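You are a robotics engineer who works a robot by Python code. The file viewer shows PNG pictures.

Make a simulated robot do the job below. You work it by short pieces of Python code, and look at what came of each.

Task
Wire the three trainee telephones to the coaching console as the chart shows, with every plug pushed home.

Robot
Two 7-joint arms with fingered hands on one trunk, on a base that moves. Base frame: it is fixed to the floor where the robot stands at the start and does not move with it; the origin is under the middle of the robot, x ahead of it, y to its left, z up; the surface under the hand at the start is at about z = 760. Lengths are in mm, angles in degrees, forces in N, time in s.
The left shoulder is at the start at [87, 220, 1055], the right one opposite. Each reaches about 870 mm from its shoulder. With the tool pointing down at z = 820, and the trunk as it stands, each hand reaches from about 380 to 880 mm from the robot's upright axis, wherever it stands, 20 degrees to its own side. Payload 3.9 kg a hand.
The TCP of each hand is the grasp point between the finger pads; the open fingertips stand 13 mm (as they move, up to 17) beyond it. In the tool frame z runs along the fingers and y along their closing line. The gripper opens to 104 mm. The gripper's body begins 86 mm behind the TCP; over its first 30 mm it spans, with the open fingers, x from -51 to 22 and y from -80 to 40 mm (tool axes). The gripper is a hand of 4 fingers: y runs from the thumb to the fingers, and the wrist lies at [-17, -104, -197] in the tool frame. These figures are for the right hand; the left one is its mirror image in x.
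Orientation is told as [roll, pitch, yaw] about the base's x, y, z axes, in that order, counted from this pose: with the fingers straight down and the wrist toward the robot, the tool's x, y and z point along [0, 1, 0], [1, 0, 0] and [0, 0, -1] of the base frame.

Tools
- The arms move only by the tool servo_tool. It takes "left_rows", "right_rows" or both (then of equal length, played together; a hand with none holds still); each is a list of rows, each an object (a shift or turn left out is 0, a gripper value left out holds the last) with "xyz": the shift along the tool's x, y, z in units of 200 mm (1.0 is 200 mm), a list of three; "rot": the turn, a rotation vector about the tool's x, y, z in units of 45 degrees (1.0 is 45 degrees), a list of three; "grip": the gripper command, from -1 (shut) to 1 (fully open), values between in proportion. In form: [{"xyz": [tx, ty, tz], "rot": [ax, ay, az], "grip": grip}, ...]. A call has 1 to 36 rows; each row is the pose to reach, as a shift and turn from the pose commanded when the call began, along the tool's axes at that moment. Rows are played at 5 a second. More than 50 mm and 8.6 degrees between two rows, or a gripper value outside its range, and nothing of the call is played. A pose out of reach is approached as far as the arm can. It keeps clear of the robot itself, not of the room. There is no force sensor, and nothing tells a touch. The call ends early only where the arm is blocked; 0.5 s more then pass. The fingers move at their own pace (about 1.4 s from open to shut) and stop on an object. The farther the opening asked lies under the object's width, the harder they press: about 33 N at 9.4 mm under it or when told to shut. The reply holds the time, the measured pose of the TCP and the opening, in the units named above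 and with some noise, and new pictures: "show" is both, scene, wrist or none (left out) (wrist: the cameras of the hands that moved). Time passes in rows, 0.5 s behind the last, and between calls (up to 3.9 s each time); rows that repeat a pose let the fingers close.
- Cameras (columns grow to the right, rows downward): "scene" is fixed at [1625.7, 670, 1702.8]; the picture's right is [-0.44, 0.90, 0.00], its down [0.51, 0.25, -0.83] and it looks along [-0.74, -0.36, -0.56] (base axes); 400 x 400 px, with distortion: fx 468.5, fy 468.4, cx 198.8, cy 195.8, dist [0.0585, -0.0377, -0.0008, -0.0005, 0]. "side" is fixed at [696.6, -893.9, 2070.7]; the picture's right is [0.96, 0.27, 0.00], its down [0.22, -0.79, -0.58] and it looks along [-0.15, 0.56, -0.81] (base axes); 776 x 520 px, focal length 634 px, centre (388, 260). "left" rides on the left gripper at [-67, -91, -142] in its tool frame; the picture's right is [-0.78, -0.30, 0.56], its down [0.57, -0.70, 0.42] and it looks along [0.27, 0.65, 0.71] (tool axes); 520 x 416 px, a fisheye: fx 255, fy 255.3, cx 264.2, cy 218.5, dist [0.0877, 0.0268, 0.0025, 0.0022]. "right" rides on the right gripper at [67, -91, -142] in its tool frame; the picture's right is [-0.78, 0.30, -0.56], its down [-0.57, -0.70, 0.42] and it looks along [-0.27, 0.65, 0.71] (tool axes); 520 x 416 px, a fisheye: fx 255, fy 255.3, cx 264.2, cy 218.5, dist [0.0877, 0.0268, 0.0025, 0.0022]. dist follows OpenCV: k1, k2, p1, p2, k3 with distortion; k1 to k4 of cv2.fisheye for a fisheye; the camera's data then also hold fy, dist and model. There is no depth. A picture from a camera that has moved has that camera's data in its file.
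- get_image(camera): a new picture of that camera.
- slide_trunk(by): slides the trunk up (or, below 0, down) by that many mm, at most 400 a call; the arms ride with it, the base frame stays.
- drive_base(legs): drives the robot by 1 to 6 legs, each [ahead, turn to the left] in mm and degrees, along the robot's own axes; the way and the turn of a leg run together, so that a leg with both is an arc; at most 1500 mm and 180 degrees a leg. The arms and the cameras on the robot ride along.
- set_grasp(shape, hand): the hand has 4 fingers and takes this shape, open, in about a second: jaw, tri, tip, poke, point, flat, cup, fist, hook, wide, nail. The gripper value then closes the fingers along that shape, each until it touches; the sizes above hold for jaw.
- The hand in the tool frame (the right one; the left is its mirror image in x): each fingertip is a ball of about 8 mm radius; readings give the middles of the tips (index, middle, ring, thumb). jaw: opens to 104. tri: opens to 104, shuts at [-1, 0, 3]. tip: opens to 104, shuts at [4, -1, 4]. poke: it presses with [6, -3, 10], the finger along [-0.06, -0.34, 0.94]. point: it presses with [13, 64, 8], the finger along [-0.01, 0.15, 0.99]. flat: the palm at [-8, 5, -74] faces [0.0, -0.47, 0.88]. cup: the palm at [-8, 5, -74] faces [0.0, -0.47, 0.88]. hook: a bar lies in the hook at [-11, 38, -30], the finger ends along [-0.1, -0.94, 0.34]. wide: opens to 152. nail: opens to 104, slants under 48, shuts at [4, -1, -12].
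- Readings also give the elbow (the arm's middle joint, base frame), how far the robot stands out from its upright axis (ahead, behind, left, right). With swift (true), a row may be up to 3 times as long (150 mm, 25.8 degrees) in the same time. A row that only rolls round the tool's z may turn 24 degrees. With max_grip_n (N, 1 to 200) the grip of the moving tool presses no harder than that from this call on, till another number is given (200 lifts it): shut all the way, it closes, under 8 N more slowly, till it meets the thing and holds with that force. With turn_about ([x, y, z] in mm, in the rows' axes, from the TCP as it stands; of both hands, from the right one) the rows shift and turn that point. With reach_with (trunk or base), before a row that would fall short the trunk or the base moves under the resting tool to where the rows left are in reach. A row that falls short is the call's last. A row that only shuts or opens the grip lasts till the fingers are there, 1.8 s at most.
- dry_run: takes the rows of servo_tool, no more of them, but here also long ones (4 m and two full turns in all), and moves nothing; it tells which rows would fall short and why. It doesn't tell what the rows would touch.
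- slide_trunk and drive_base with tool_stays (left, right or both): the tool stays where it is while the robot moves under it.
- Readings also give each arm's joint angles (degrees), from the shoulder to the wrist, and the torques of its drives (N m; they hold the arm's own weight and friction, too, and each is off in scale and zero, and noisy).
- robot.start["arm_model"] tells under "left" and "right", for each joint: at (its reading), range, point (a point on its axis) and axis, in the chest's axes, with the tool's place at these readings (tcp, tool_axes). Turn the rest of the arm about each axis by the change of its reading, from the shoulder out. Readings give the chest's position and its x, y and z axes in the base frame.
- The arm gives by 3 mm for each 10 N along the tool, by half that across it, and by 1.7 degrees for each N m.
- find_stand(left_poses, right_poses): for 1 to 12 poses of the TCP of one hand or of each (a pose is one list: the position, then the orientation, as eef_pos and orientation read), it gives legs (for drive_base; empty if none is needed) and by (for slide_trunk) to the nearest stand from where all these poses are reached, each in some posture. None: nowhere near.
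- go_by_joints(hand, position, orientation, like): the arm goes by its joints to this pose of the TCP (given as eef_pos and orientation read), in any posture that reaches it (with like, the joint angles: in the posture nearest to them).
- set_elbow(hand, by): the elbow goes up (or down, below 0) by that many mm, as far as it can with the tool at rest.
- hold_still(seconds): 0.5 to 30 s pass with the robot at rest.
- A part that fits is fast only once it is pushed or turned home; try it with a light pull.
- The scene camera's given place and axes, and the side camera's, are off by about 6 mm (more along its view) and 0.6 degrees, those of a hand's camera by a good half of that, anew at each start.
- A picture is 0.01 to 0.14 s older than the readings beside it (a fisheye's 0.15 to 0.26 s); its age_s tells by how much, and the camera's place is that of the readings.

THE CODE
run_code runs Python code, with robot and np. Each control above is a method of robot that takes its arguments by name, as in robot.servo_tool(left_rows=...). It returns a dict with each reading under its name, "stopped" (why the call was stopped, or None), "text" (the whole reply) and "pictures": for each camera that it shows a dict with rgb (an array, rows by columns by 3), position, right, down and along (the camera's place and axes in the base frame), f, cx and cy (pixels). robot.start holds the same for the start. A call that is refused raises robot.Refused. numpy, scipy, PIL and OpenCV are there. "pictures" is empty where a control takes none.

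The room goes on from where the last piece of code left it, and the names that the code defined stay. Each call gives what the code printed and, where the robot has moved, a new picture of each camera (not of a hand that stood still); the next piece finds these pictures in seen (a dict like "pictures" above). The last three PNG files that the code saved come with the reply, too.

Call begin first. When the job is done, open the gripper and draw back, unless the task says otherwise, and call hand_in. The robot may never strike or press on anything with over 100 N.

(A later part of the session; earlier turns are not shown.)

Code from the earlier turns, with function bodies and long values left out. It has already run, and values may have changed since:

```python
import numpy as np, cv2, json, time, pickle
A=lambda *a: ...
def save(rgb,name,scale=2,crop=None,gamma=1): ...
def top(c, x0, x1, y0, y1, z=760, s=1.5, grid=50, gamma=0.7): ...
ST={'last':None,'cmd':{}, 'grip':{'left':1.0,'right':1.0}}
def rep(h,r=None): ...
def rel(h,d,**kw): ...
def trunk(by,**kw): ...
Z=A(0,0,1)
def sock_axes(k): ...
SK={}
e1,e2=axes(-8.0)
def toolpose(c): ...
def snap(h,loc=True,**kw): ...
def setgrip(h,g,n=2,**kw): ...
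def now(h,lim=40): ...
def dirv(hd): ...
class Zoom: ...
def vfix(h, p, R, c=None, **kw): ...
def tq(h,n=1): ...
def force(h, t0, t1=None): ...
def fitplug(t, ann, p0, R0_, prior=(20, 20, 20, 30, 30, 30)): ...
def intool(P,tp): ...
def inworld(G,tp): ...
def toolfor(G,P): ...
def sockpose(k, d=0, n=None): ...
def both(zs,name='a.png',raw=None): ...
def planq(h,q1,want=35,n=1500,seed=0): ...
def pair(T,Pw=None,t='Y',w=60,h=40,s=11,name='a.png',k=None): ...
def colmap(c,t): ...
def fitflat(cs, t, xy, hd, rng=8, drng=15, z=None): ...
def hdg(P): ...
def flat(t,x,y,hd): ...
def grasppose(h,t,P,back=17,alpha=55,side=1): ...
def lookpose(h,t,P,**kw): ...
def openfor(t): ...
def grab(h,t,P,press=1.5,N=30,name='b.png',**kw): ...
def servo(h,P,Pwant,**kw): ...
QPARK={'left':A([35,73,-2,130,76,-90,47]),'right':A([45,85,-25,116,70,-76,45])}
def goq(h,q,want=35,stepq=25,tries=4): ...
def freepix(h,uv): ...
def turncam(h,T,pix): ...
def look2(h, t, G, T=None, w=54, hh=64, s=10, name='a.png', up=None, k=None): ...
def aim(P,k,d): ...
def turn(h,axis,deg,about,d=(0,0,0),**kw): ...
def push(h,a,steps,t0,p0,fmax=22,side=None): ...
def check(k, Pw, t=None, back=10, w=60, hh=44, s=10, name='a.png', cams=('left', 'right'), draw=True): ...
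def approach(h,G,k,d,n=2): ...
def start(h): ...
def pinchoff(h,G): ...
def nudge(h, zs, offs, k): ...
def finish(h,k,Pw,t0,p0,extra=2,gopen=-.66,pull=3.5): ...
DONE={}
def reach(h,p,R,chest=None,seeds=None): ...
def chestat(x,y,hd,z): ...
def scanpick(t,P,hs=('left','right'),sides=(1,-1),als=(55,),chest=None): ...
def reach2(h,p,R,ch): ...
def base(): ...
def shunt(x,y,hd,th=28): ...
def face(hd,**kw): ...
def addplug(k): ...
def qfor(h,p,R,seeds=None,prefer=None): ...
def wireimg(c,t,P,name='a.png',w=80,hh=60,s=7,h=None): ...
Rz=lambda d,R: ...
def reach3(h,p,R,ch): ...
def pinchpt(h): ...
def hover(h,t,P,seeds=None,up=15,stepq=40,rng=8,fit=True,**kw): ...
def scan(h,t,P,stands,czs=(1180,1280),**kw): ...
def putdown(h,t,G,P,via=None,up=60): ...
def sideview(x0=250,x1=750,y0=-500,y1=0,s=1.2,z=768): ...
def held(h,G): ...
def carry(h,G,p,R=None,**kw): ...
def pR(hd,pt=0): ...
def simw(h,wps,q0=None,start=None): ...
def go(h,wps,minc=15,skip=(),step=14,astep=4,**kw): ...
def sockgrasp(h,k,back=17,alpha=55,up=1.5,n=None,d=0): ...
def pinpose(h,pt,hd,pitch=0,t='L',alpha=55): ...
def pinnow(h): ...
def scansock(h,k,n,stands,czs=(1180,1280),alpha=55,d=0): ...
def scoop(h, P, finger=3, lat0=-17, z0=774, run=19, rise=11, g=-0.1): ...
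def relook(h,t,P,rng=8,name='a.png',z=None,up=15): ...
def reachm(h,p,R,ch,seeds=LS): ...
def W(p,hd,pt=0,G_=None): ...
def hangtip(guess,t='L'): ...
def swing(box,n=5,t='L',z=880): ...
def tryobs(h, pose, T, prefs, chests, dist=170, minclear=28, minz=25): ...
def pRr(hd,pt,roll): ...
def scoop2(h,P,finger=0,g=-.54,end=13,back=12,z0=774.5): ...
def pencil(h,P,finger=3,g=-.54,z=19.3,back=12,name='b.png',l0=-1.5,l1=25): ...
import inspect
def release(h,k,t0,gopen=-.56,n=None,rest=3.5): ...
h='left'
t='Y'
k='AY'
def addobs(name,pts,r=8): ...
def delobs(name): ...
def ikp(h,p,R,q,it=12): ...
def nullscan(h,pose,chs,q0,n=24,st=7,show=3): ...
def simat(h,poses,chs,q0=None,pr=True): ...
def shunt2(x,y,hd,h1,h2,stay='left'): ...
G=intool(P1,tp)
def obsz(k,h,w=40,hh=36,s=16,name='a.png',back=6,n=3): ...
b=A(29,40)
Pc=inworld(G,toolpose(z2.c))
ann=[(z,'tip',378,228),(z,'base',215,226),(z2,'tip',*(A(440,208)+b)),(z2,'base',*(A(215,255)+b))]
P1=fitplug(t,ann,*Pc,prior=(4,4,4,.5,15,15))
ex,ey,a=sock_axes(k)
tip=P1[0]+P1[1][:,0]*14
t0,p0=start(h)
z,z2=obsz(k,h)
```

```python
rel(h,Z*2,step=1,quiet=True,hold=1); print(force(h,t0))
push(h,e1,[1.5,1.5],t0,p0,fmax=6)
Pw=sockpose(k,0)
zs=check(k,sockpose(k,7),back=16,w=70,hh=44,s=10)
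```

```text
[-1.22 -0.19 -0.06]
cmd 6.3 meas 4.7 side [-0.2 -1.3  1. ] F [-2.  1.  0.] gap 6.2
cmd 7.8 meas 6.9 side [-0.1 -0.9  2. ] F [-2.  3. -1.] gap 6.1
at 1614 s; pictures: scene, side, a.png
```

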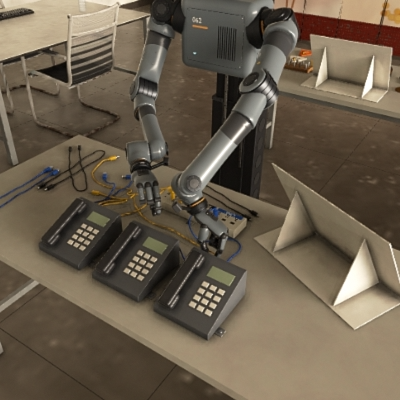

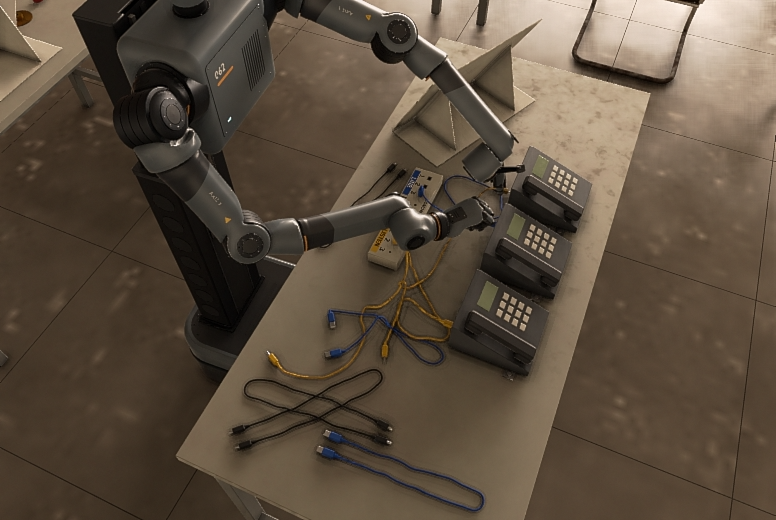

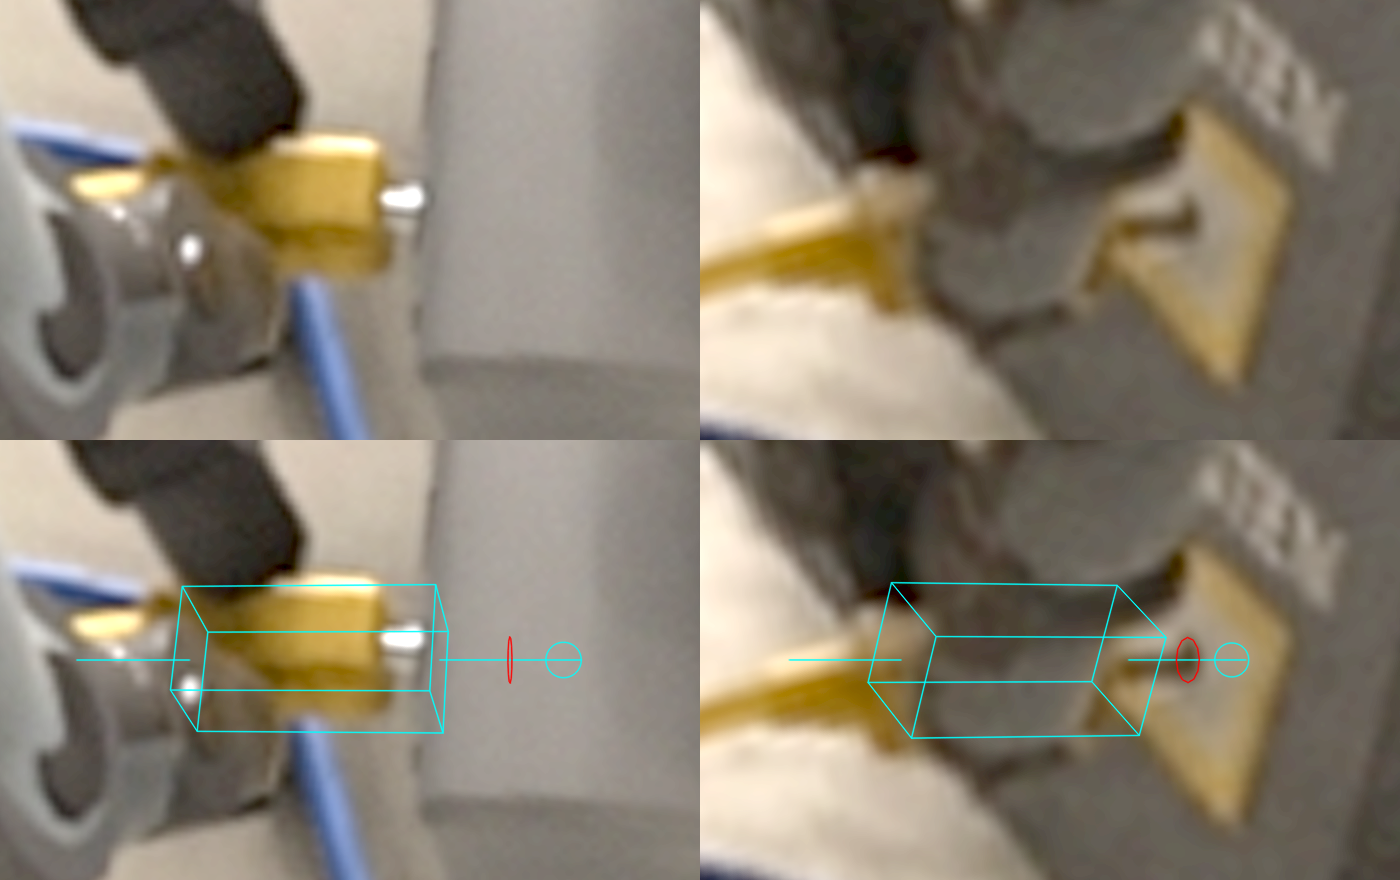

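```python
rel(h,Z*1.5,step=1,quiet=True,hold=1); print(force(h,t0))
push(h,e1,[2,2,2,1.5,1.5,1.5,1.5,1.5,1.5],t0,p0,fmax=13)
zs=check(k,sockpose(k,0),back=16,w=70,hh=44,s=10)
```

```text
[-1.9   1.36 -0.25]
cmd 9.8 meas 7.5 side [-0.4 -2.9  2.7] F [-3.  1. -1.] gap 5.4
cmd 11.8 meas 9.4 side [-0.3 -2.   2.6] F [-6.  1.  1.] gap 5.4
cmd 13.8 meas 11.8 side [0.1 0.5 2.7] F [-8.  1.  0.] gap 5.4
cmd 15.3 meas 12.3 side [0.1 0.6 2.8] F [-9.  1.  1.] gap 5.4
cmd 16.8 meas 12.9 side [-0.3 -2.3  3.9] F [-11.   1.   2.] gap 5.4
cmd 18.3 meas 11.9 side [-0.3 -2.2  4.1] F [-12.   2.   2.] gap 5.4
cmd 19.8 meas 17.2 side [-0.2 -1.3  3.7] F [-11.   2.   3.] gap 5.4
cmd 21.3 meas 17.8 side [-0.1 -0.6  4.8] F [-12.   1.   3.] gap 5.4
cmd 22.8 meas 18.0 side [-0.1 -0.6  4.8] F [-13.   2.   4.] gap 5.4
force limit
at 1621 s; pictures: scene, left, side, a.png
```

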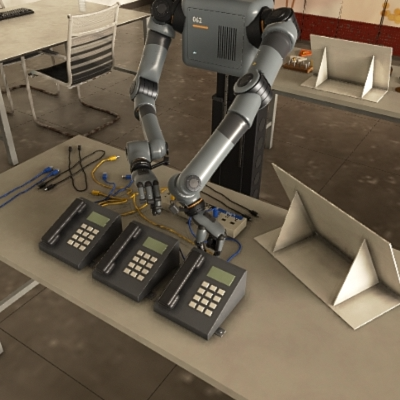

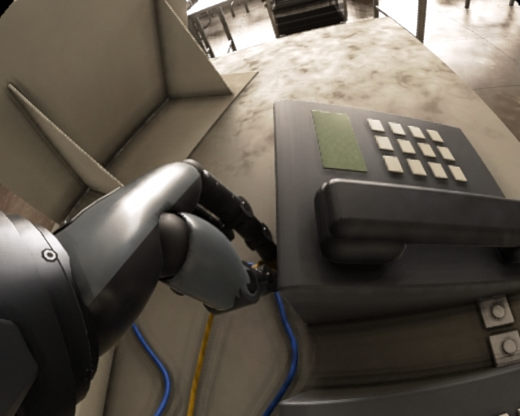

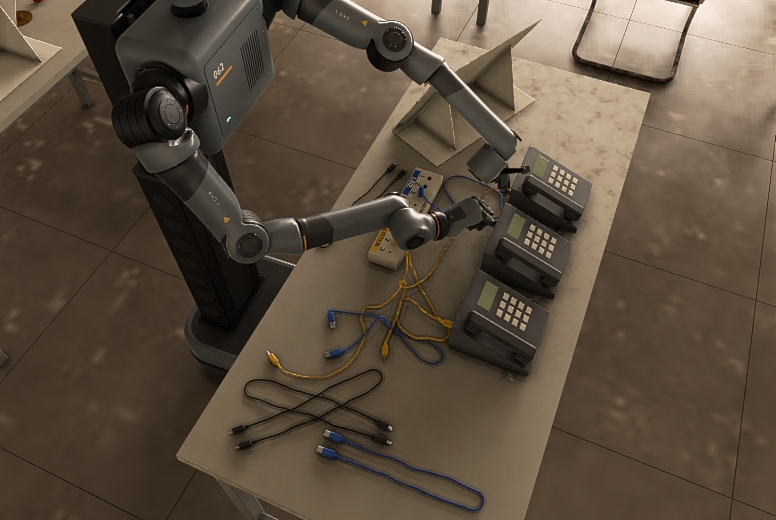

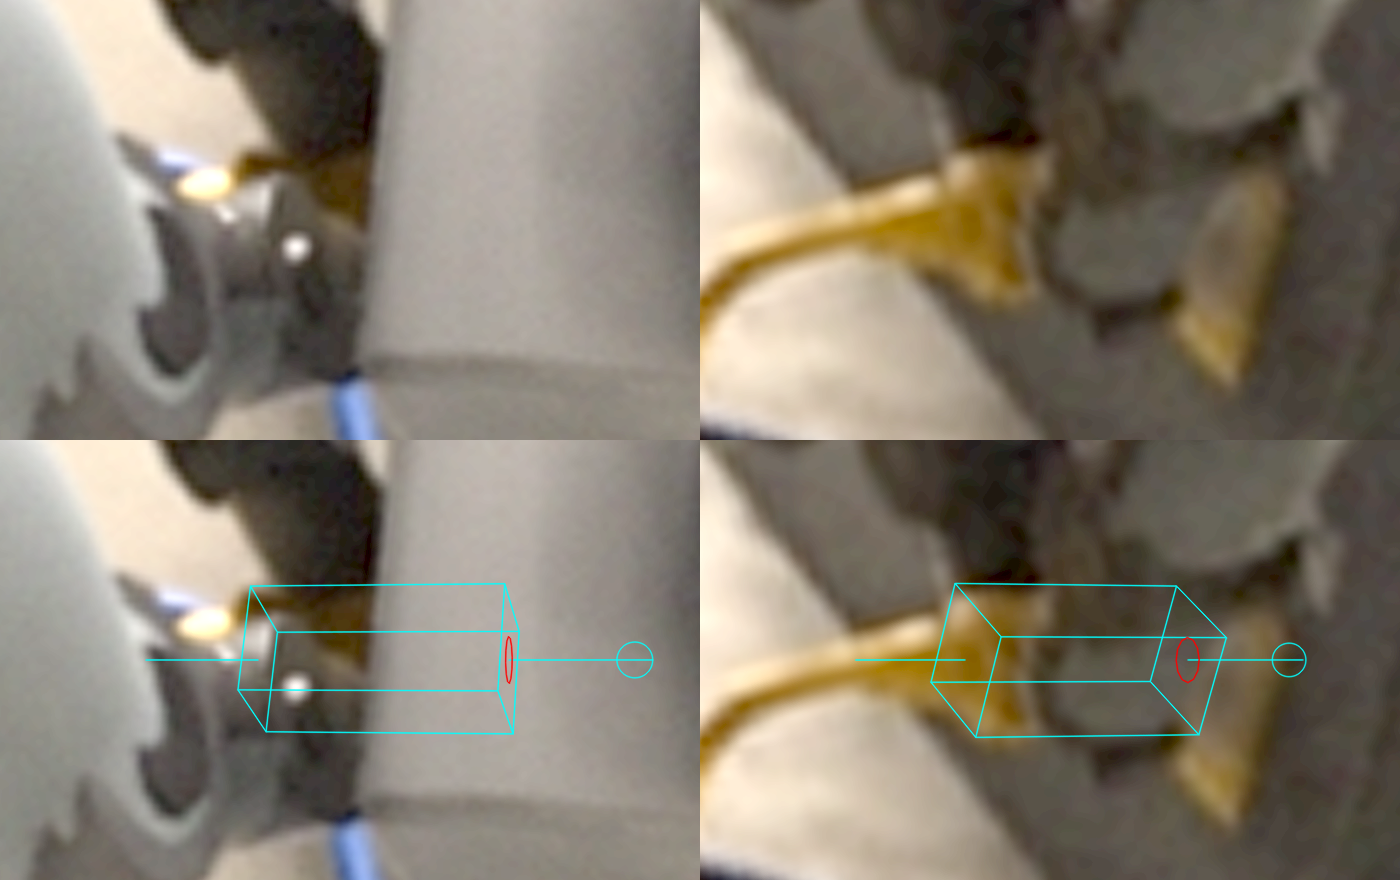

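```python
push(h,e1,[1.5,1.2],t0,p0,fmax=16)
release(h,k,t0,gopen=-.66)
rel(h,-e1*6+Z*22,step=5,quiet=True); rel(h,-e1*25+Z*20,step=8,quiet=True)
zs=check(k,sockpose(k,0),back=16,w=70,hh=44,s=10); now(h)
```

```text
cmd 24.3 meas 21.6 side [-0.  -0.3  4.9] F [-9.  2.  6.] gap 6.0
cmd 25.5 meas 21.7 side [-0.  -0.3  4.7] F [-12.   3.   6.] gap 5.9
F before opening [-1.81  1.15  2.85]
open 16.9
left clear {'chart': (29, 'fore'), 'phoneA': (35, 'hand5'), 'cordA': (37, 'hand5')}
at 1630 s; pictures: scene, left, side, a.png
```

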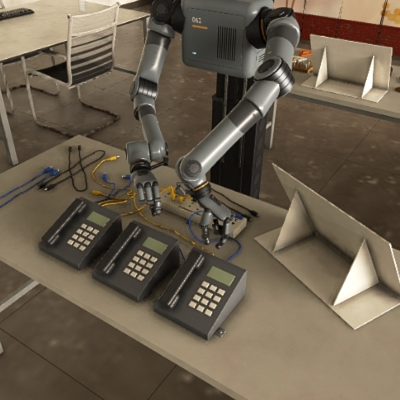

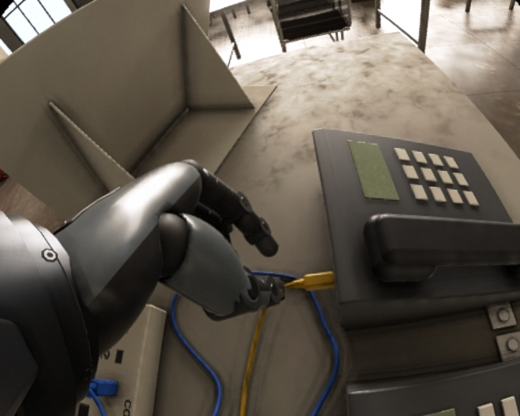

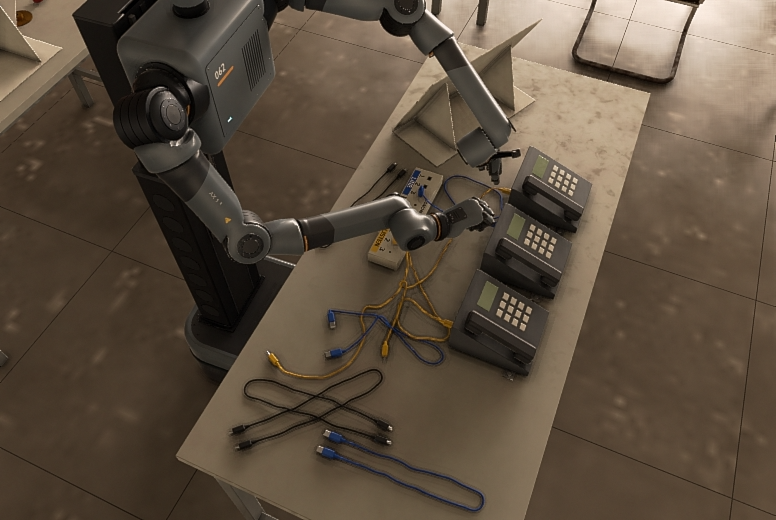

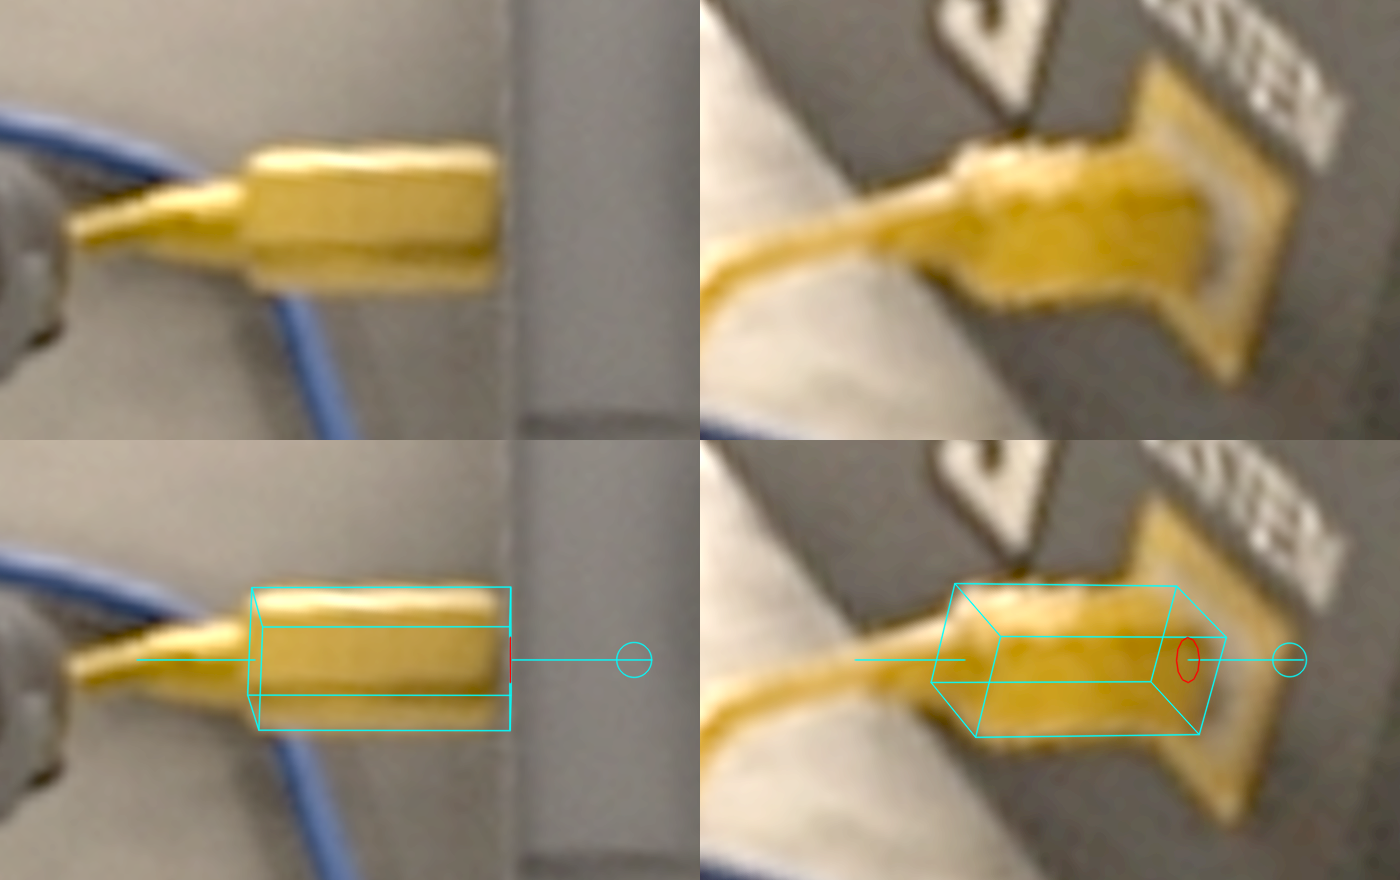

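```python
DONE['AY']='Y3'; addplug('AY')
go('right',[(ST['cmd']['right'][0]+A(-60,-70,90),ST['cmd']['right'][1])],quiet=True,step=20)
goq('right',QPARK['right'])
go(h,[(ST['cmd'][h][0]+A(0,-40,50),ST['cmd'][h][1]),(ST['cmd'][h][0]+A(-20,-200,170),ST['cmd'][h][1])],quiet=True,step=20)
c=snap('right'); save(top(c,300,700,-420,80,z=770,s=2.4,grid=100),'a.png',1)
save(sideview(250,800,-550,350,1.3),'b.png',1); rep(h)
```

```text
sim right err 0 margin 36 [ 16.  28. -42. 104.  22. -21.  12.] {}
goq vias 0 clear 35
right t 1635.5 pos [ 578.4 -340.1 1247.7] rpy [-0.1 -3.9 -7.4] gap 15.2 err [ 1.81 -0.28  0.74] [ 0.18 -0.11 -0.03] 
   q [ 42.1  82.6 -21.7 116.3  68.  -77.5  44.7] elbow [ 158.3 -473.  1307.7] stopped None
right clear {}
sim left err 0 margin 22 [  96.   24. -106.   57.  -93.   93.  -18.] {'chart': (33, 'fore'), 'phoneA': (28, 'hand5'), 'phoneB': (28, 'hand5')}
no sockets seen
left t 1639.6 pos [ 643.9   70.5 1015.4] rpy [-18.    3.1 101.2] gap 16.9 err [-1.85 -0.34 -0.6 ] [0.09 0.26 0.05] 
   q [  90.1   25.1  -94.9   56.8 -104.3   97.9  -18.5] elbow [ 406.8  228.2 1322.4] stopped None
at 1640 s; pictures: scene, right, left, side, a.png, b.png
```

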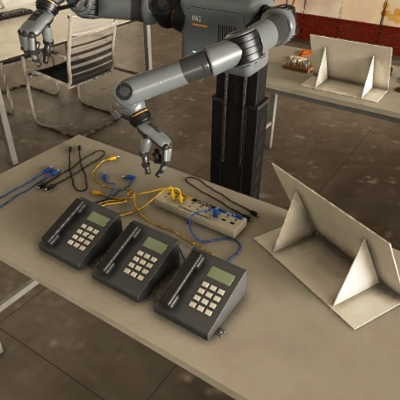

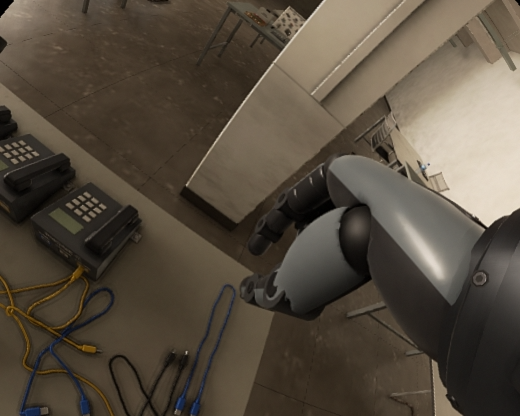

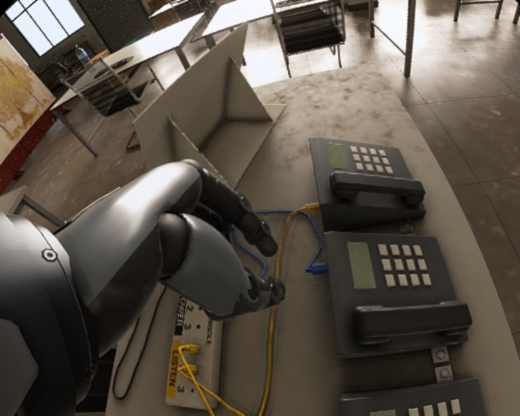

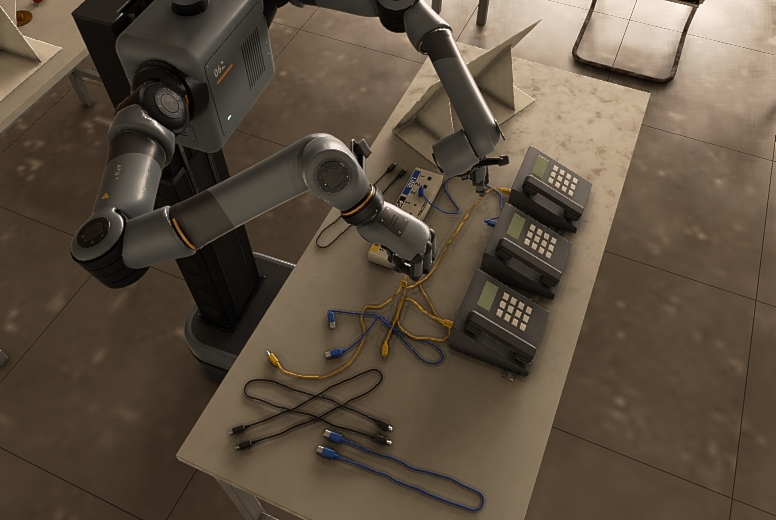

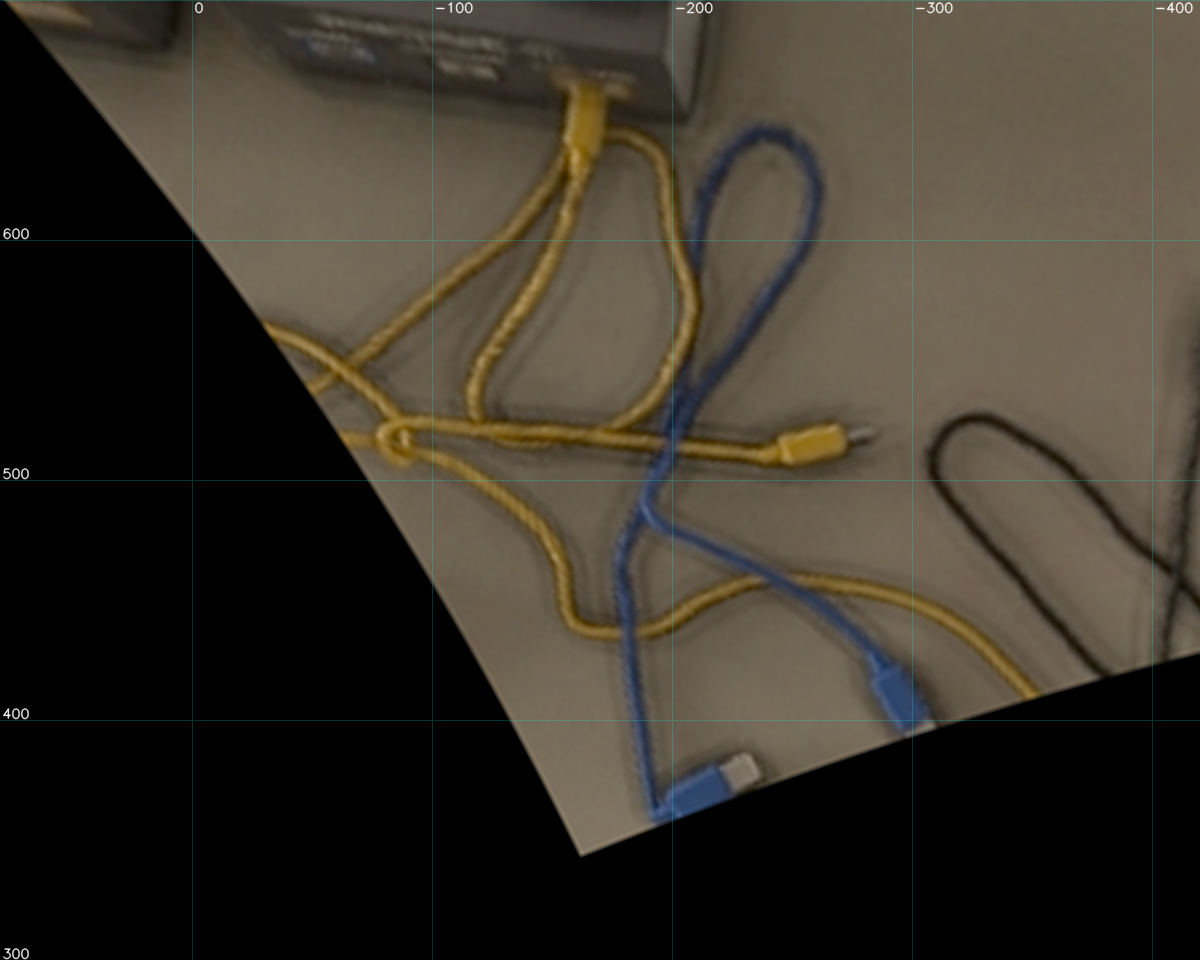

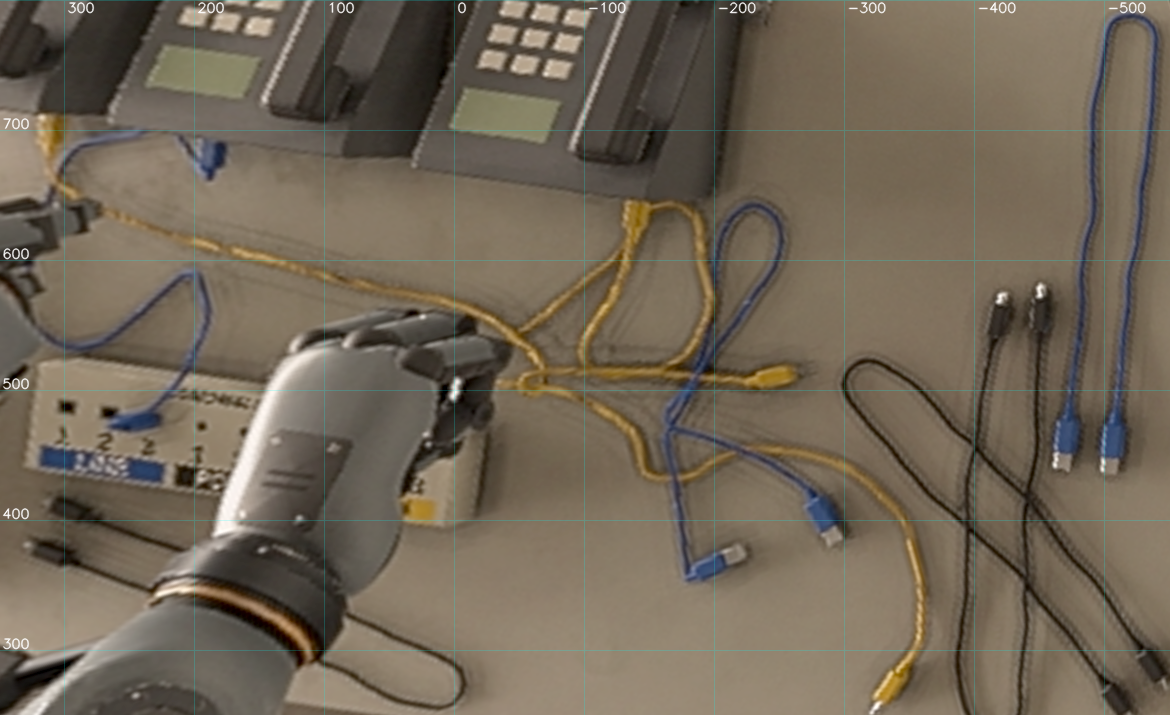

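```python
delobs('cordA'); delobs('cordlow')
trunk(90)
shunt(0,-137,-42); print(base())
h='left'; t='L'
Pg=flat('L',397,-303,-150)
pk,Rk=lookpose(h,t,Pg)
q=qfor(h,pk+Z*200,Rk,seeds=[[-26,16,-28,107,-19,-38,87],[-13,51,-48,108,-26,-38,132],[-30,50,-30,110,0,-20,60]]); print(q)
print(simw(h,[(pk,Rk),grasppose(h,t,Pg)],q0=q,start=(pk+Z*200,Rk))[:3])
print(planq(h,q))
```

```text
trunk [8.6, 33.0, 1393.8] None
legs [-173.69  193.09]
base [1.8, -140.0, -41.4] None
[   1.8 -140.   -41.4]
qfor [ 23.  90. -74. 123.   7.  -7. 109.] margin 21
[ 23.03  90.07 -74.22 123.36   7.47  -6.77 108.55]
(array([  6.49,  46.38, -64.81,  77.34,  -3.12,   1.65,  94.08]), np.float64(4.555792057634732e-13), 25.53342741395467)
([array([ 23.03,  90.07, -74.22, 123.36,   7.47,  -6.77, 108.55])], 35)
at 1649 s; pictures: scene, right, left, side
```

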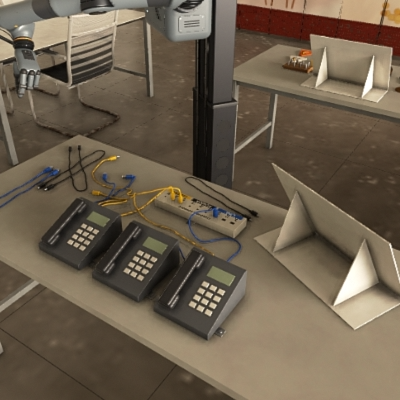

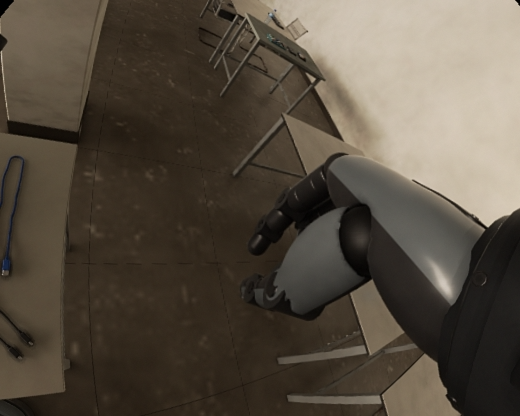

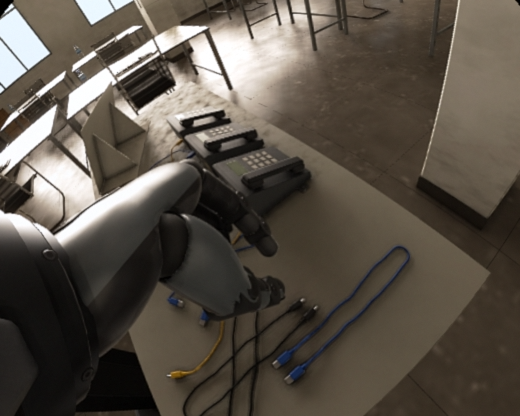

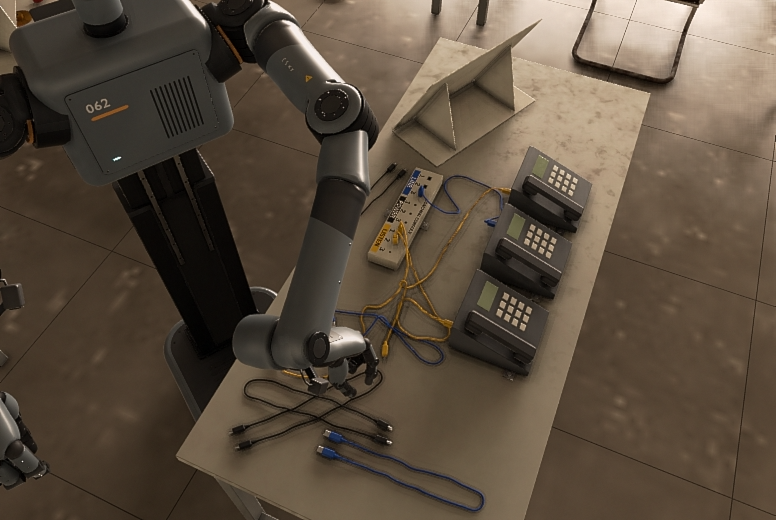

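```python
q,e,m,pts,J=ikp(h,pk+Z*170,Rk,[-20,50,-35,120,0,-25,70],it=40); print(np.round(q),e,m)
goq(h,q)
trunk(1290-ST['last']['chest position'][2])
setgrip(h,openfor(t))
go(h,[(pk+Z*12,Rk)],step=20)
P,c=relook(h,t,Pg,rng=14,up=12)
print(P[0],hdg(P))
```

```text
[  0.  78. -47. 124.  41. -18.  66.] 6.969595456584854e-06 20.418391227557805
goq vias 0 clear 35
left t 1656.2 pos [ 451.9 -271.4  976.9] rpy [-34.7   6.9 -45.7] gap 16.8 err [ 0.28 -0.58 -0.05] [-0.23  0.01  0.06] 
   q [  0.3  78.  -47.1 123.6  40.5 -18.   66.8] elbow [ 401.4  173.2 1312.4] stopped None
left clear {}
trunk [3.5, -141.4, 1294.2] None
sim left err 0 margin 25 [  1.  69. -51. 114.  38. -16.  62.] {}
left t 1659.8 pos [ 451.6 -272.2  818.4] rpy [-34.5   7.2 -45.5] gap 22.6 err [ 0.9  -0.73 -0.74] [0.04 0.13 0.2 ] 
   q [  0.7  69.1 -50.3 114.3  39.8 -16.7  61.1] elbow [ 394.   164.2 1170.4] stopped None
no sockets seen
flat fit [ 397.71 -300.61 -148.53] score 0.85
[ 397.28 -300.87  768.25] -148.532018077636
at 1661 s; pictures: scene, right, left, side, a.png
```

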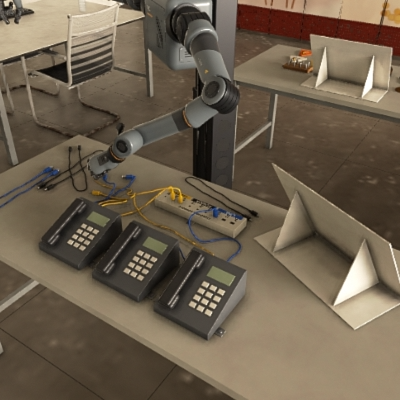

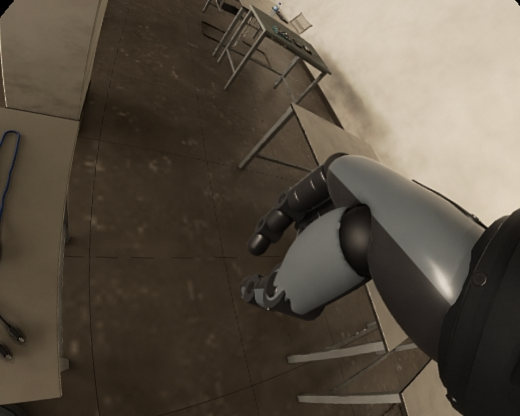

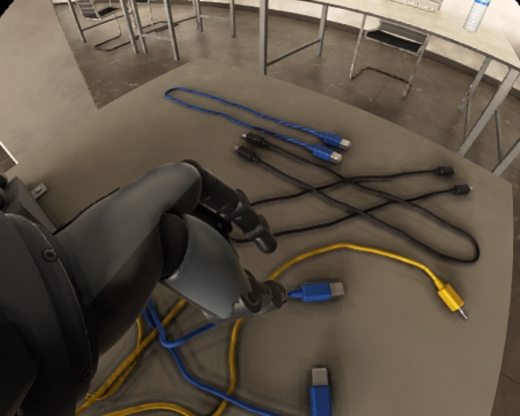

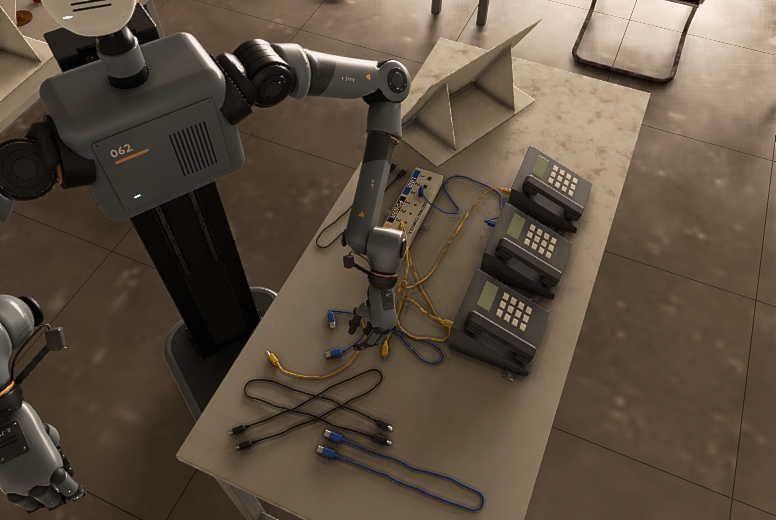

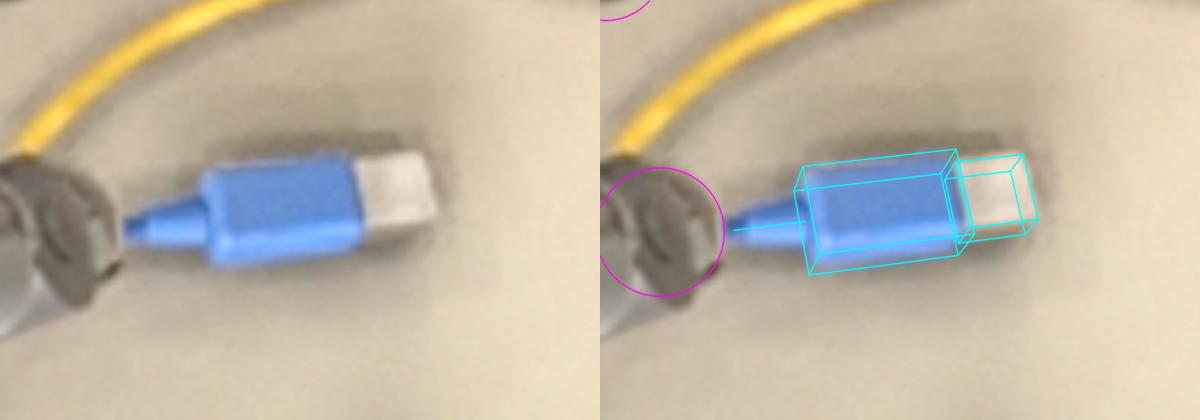

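```python
def grab2(h,t,P,back=16,N=30,lift=30,touch=2.0,name='b.png',maxpress=4.2,**kw):
    p,R=grasppose(h,t,P,back=back,**kw)
    vfix(h,p+Z*22,R,step=12); vfix(h,p+Z*5,R,step=5); t0=tq(h,3); vfix(h,p+Z*1,R,step=2); vfix(h,p,R,step=2)
    pr=0
    while True:
        F=force(h,t0,tq(h,2))
        if F[2]>touch or pr>=maxpress: break
        rel(h,-Z*.7,quiet=True,hold=1); pr+=.7
    print('pressed %.1f'%pr,'F',F)
    c=snap(h,verbose=False); z0=Zoom(c,P[0]-P[1][:,0]*10,w=64,h=48,s=8); tp=toolpose(c)
    print('tool off',P[1].T@(tp[0]-p))
    r=setgrip(h,-1,n=3,max_grip_n=N); g1=r[h+'_finger_gap']; c=snap(h,verbose=False); G=intool(P,toolpose(c))
    z1=Zoom(c,P[0]-P[1][:,0]*10,w=64,h=48,s=8)
    rel(h,Z*7,step=3,quiet=True); g2=ST['last'][h+'_finger_gap']; rel(h,Z*(lift-7),step=8,quiet=True)
    c=snap(h,verbose=False); Pn=inworld(G,toolpose(c)); z2=Zoom(c,Pn[0]-Pn[1][:,0]*10,w=64,h=48,s=8)
    for z_,P_ in ((z0,P),(z1,P),(z2,Pn)): z_.plug(t,*P_)
    both([z0,z1,z2],name); print('gaps',g1,g2,ST['last'][h+'_finger_gap']); return G
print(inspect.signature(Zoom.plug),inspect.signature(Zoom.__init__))
setgrip(h,-.58)
G=grab2(h,t,P,back=16)
```

```text
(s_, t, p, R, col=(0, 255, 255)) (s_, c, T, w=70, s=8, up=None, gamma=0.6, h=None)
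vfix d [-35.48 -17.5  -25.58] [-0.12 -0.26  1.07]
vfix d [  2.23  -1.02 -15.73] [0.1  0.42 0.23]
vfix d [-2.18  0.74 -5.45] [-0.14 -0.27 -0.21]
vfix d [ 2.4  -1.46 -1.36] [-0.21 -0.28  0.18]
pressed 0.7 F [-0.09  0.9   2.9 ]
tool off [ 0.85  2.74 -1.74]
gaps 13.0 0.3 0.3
at 1677 s; pictures: scene, left, side, b.png
```

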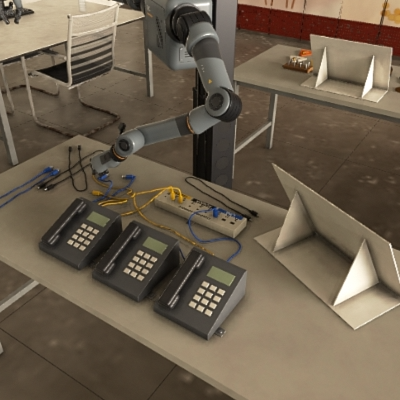

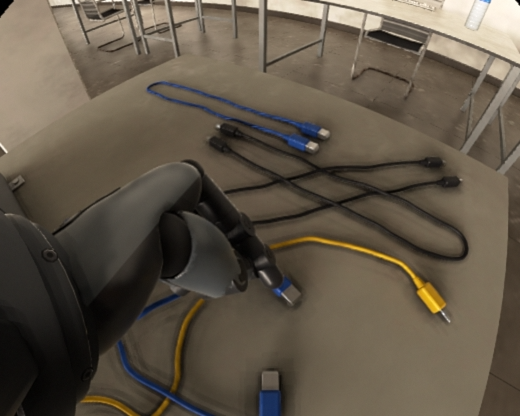

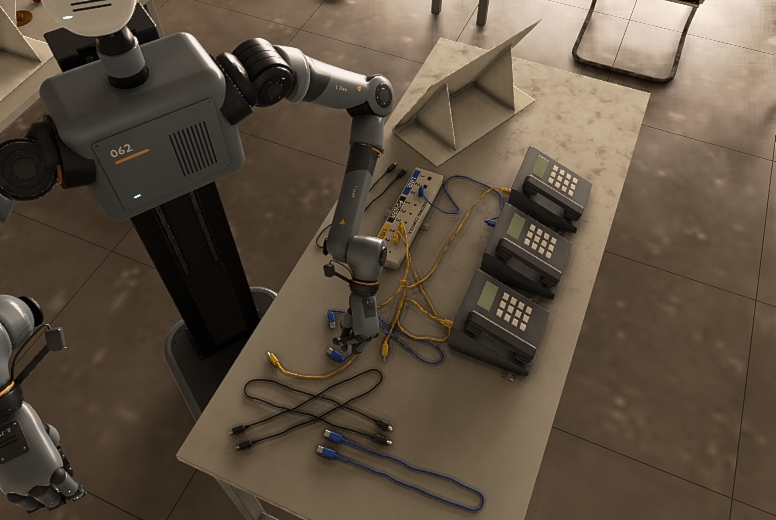

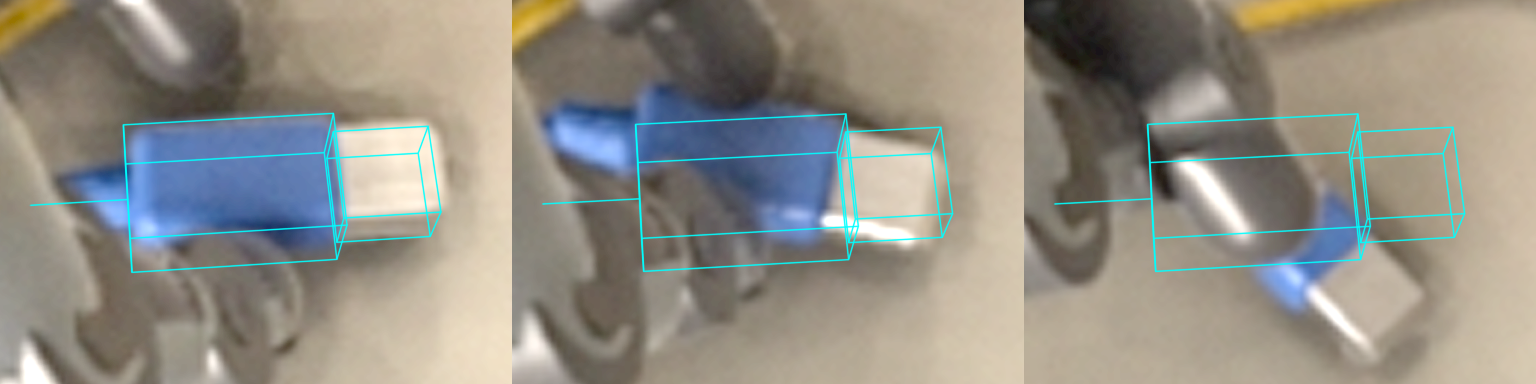

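```python
setgrip(h,openfor(t),n=3,max_grip_n=200)
rel(h,Z*25-dirv(-148)*35,step=10,quiet=True)
c=snap(h); P,sc=fitflat([c],t,(393,-290),165,rng=16,drng=30); wireimg(c,t,P,h=h,w=110,hh=80,s=6); print(P[0],hdg(P))
```

```text
no sockets seen
flat fit [ 399.91 -296.08  162.56] score 0.84
[ 399.91 -296.08  768.25] 162.55874098998018
at 1680 s; pictures: scene, left, side, a.png
```

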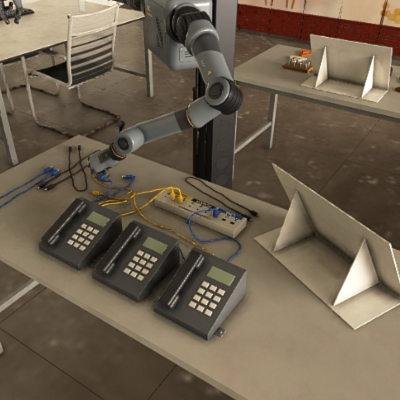

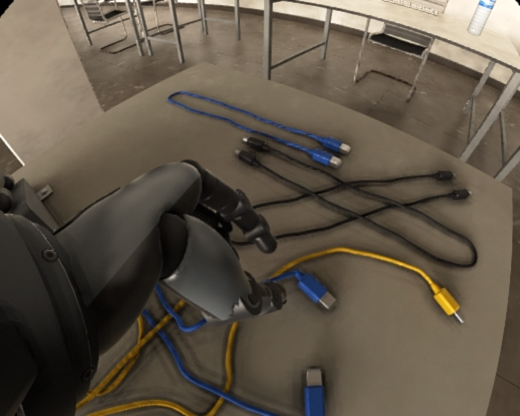

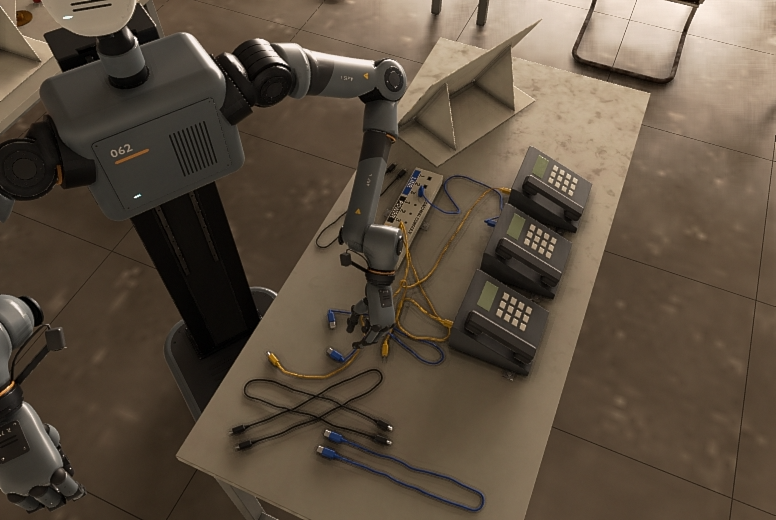

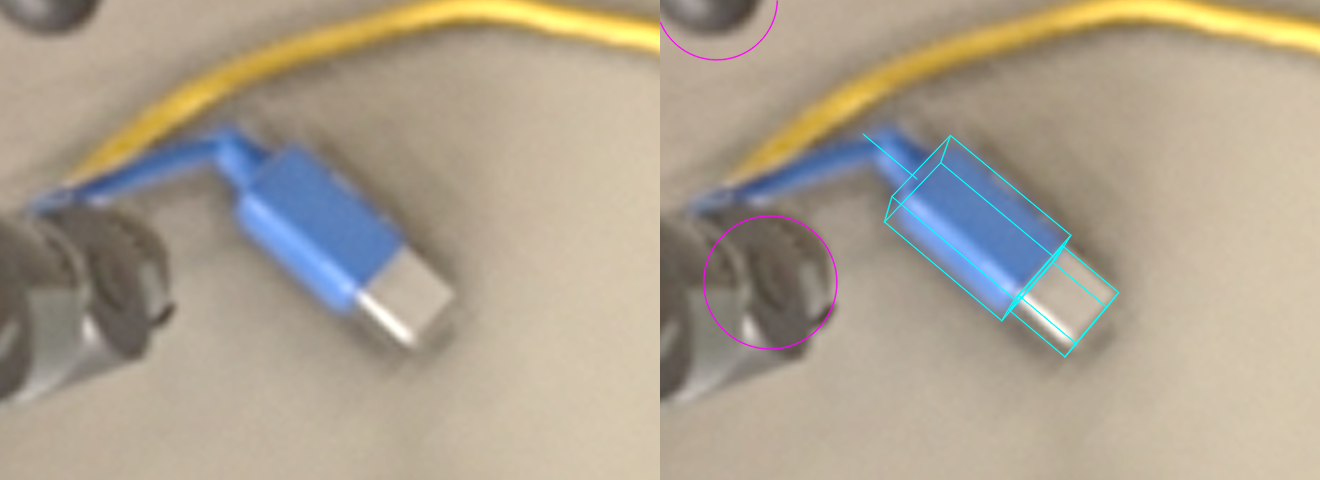

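```python
pk,Rk=lookpose(h,t,P)
print(simw(h,[(pk+Z*12,Rk),grasppose(h,t,P)]))
go(h,[(pk+Z*12,Rk)],step=15)
P,c=relook(h,t,P,rng=5,up=12)
print(P[0],hdg(P))
```

```text
(array([ 31.56,  55.5 , -65.16,  88.93, 109.96, -43.9 , -28.11]), np.float64(2.8341642710839094e-12), 29.67126353571814, {'chart': (145, 'fore'), 'console': (113, 'hand16'), 'phoneA': (196, 'fore'), 'hsA': (194, 'fore'), 'phoneB': (114, 'hand17'), 'hsB': (107, 'fore'), 'phoneC': (39, 'hand17'), 'hsC': (27, 'hand17'), 'plugKY2': (89, 'hand17'), 'plugCY': (49, 'hand16'), 'plugKY1': (112, 'fore'), 'plugBL': (190, 'fore'), 'plugKL3': (170, 'fore'), 'plugAY': (247, 'fore'), 'table': (14, 'hand11'), 'other': (327, 'upper/upper')})
sim left err 0 margin 30 [ 38.  59. -65.  89. 115. -48. -28.] {'hsC': (31, 'hand17')}
left t 1683.3 pos [ 460.  -314.1  818.9] rpy [-34.5   7.1 -92.6] gap 24.6 err [ 0.55  0.21 -0.24] [0.02 0.06 0.54] 
   q [ 39.3  59.8 -67.3  88.9 117.4 -47.1 -28.1] elbow [ 474.9   31.3 1183.9] stopped None
no sockets seen
flat fit [ 397.82 -296.73  162.36] score 0.81
[ 397.34 -296.58  768.25] 162.36273290876343
at 1685 s; pictures: scene, left, side, a.png
```

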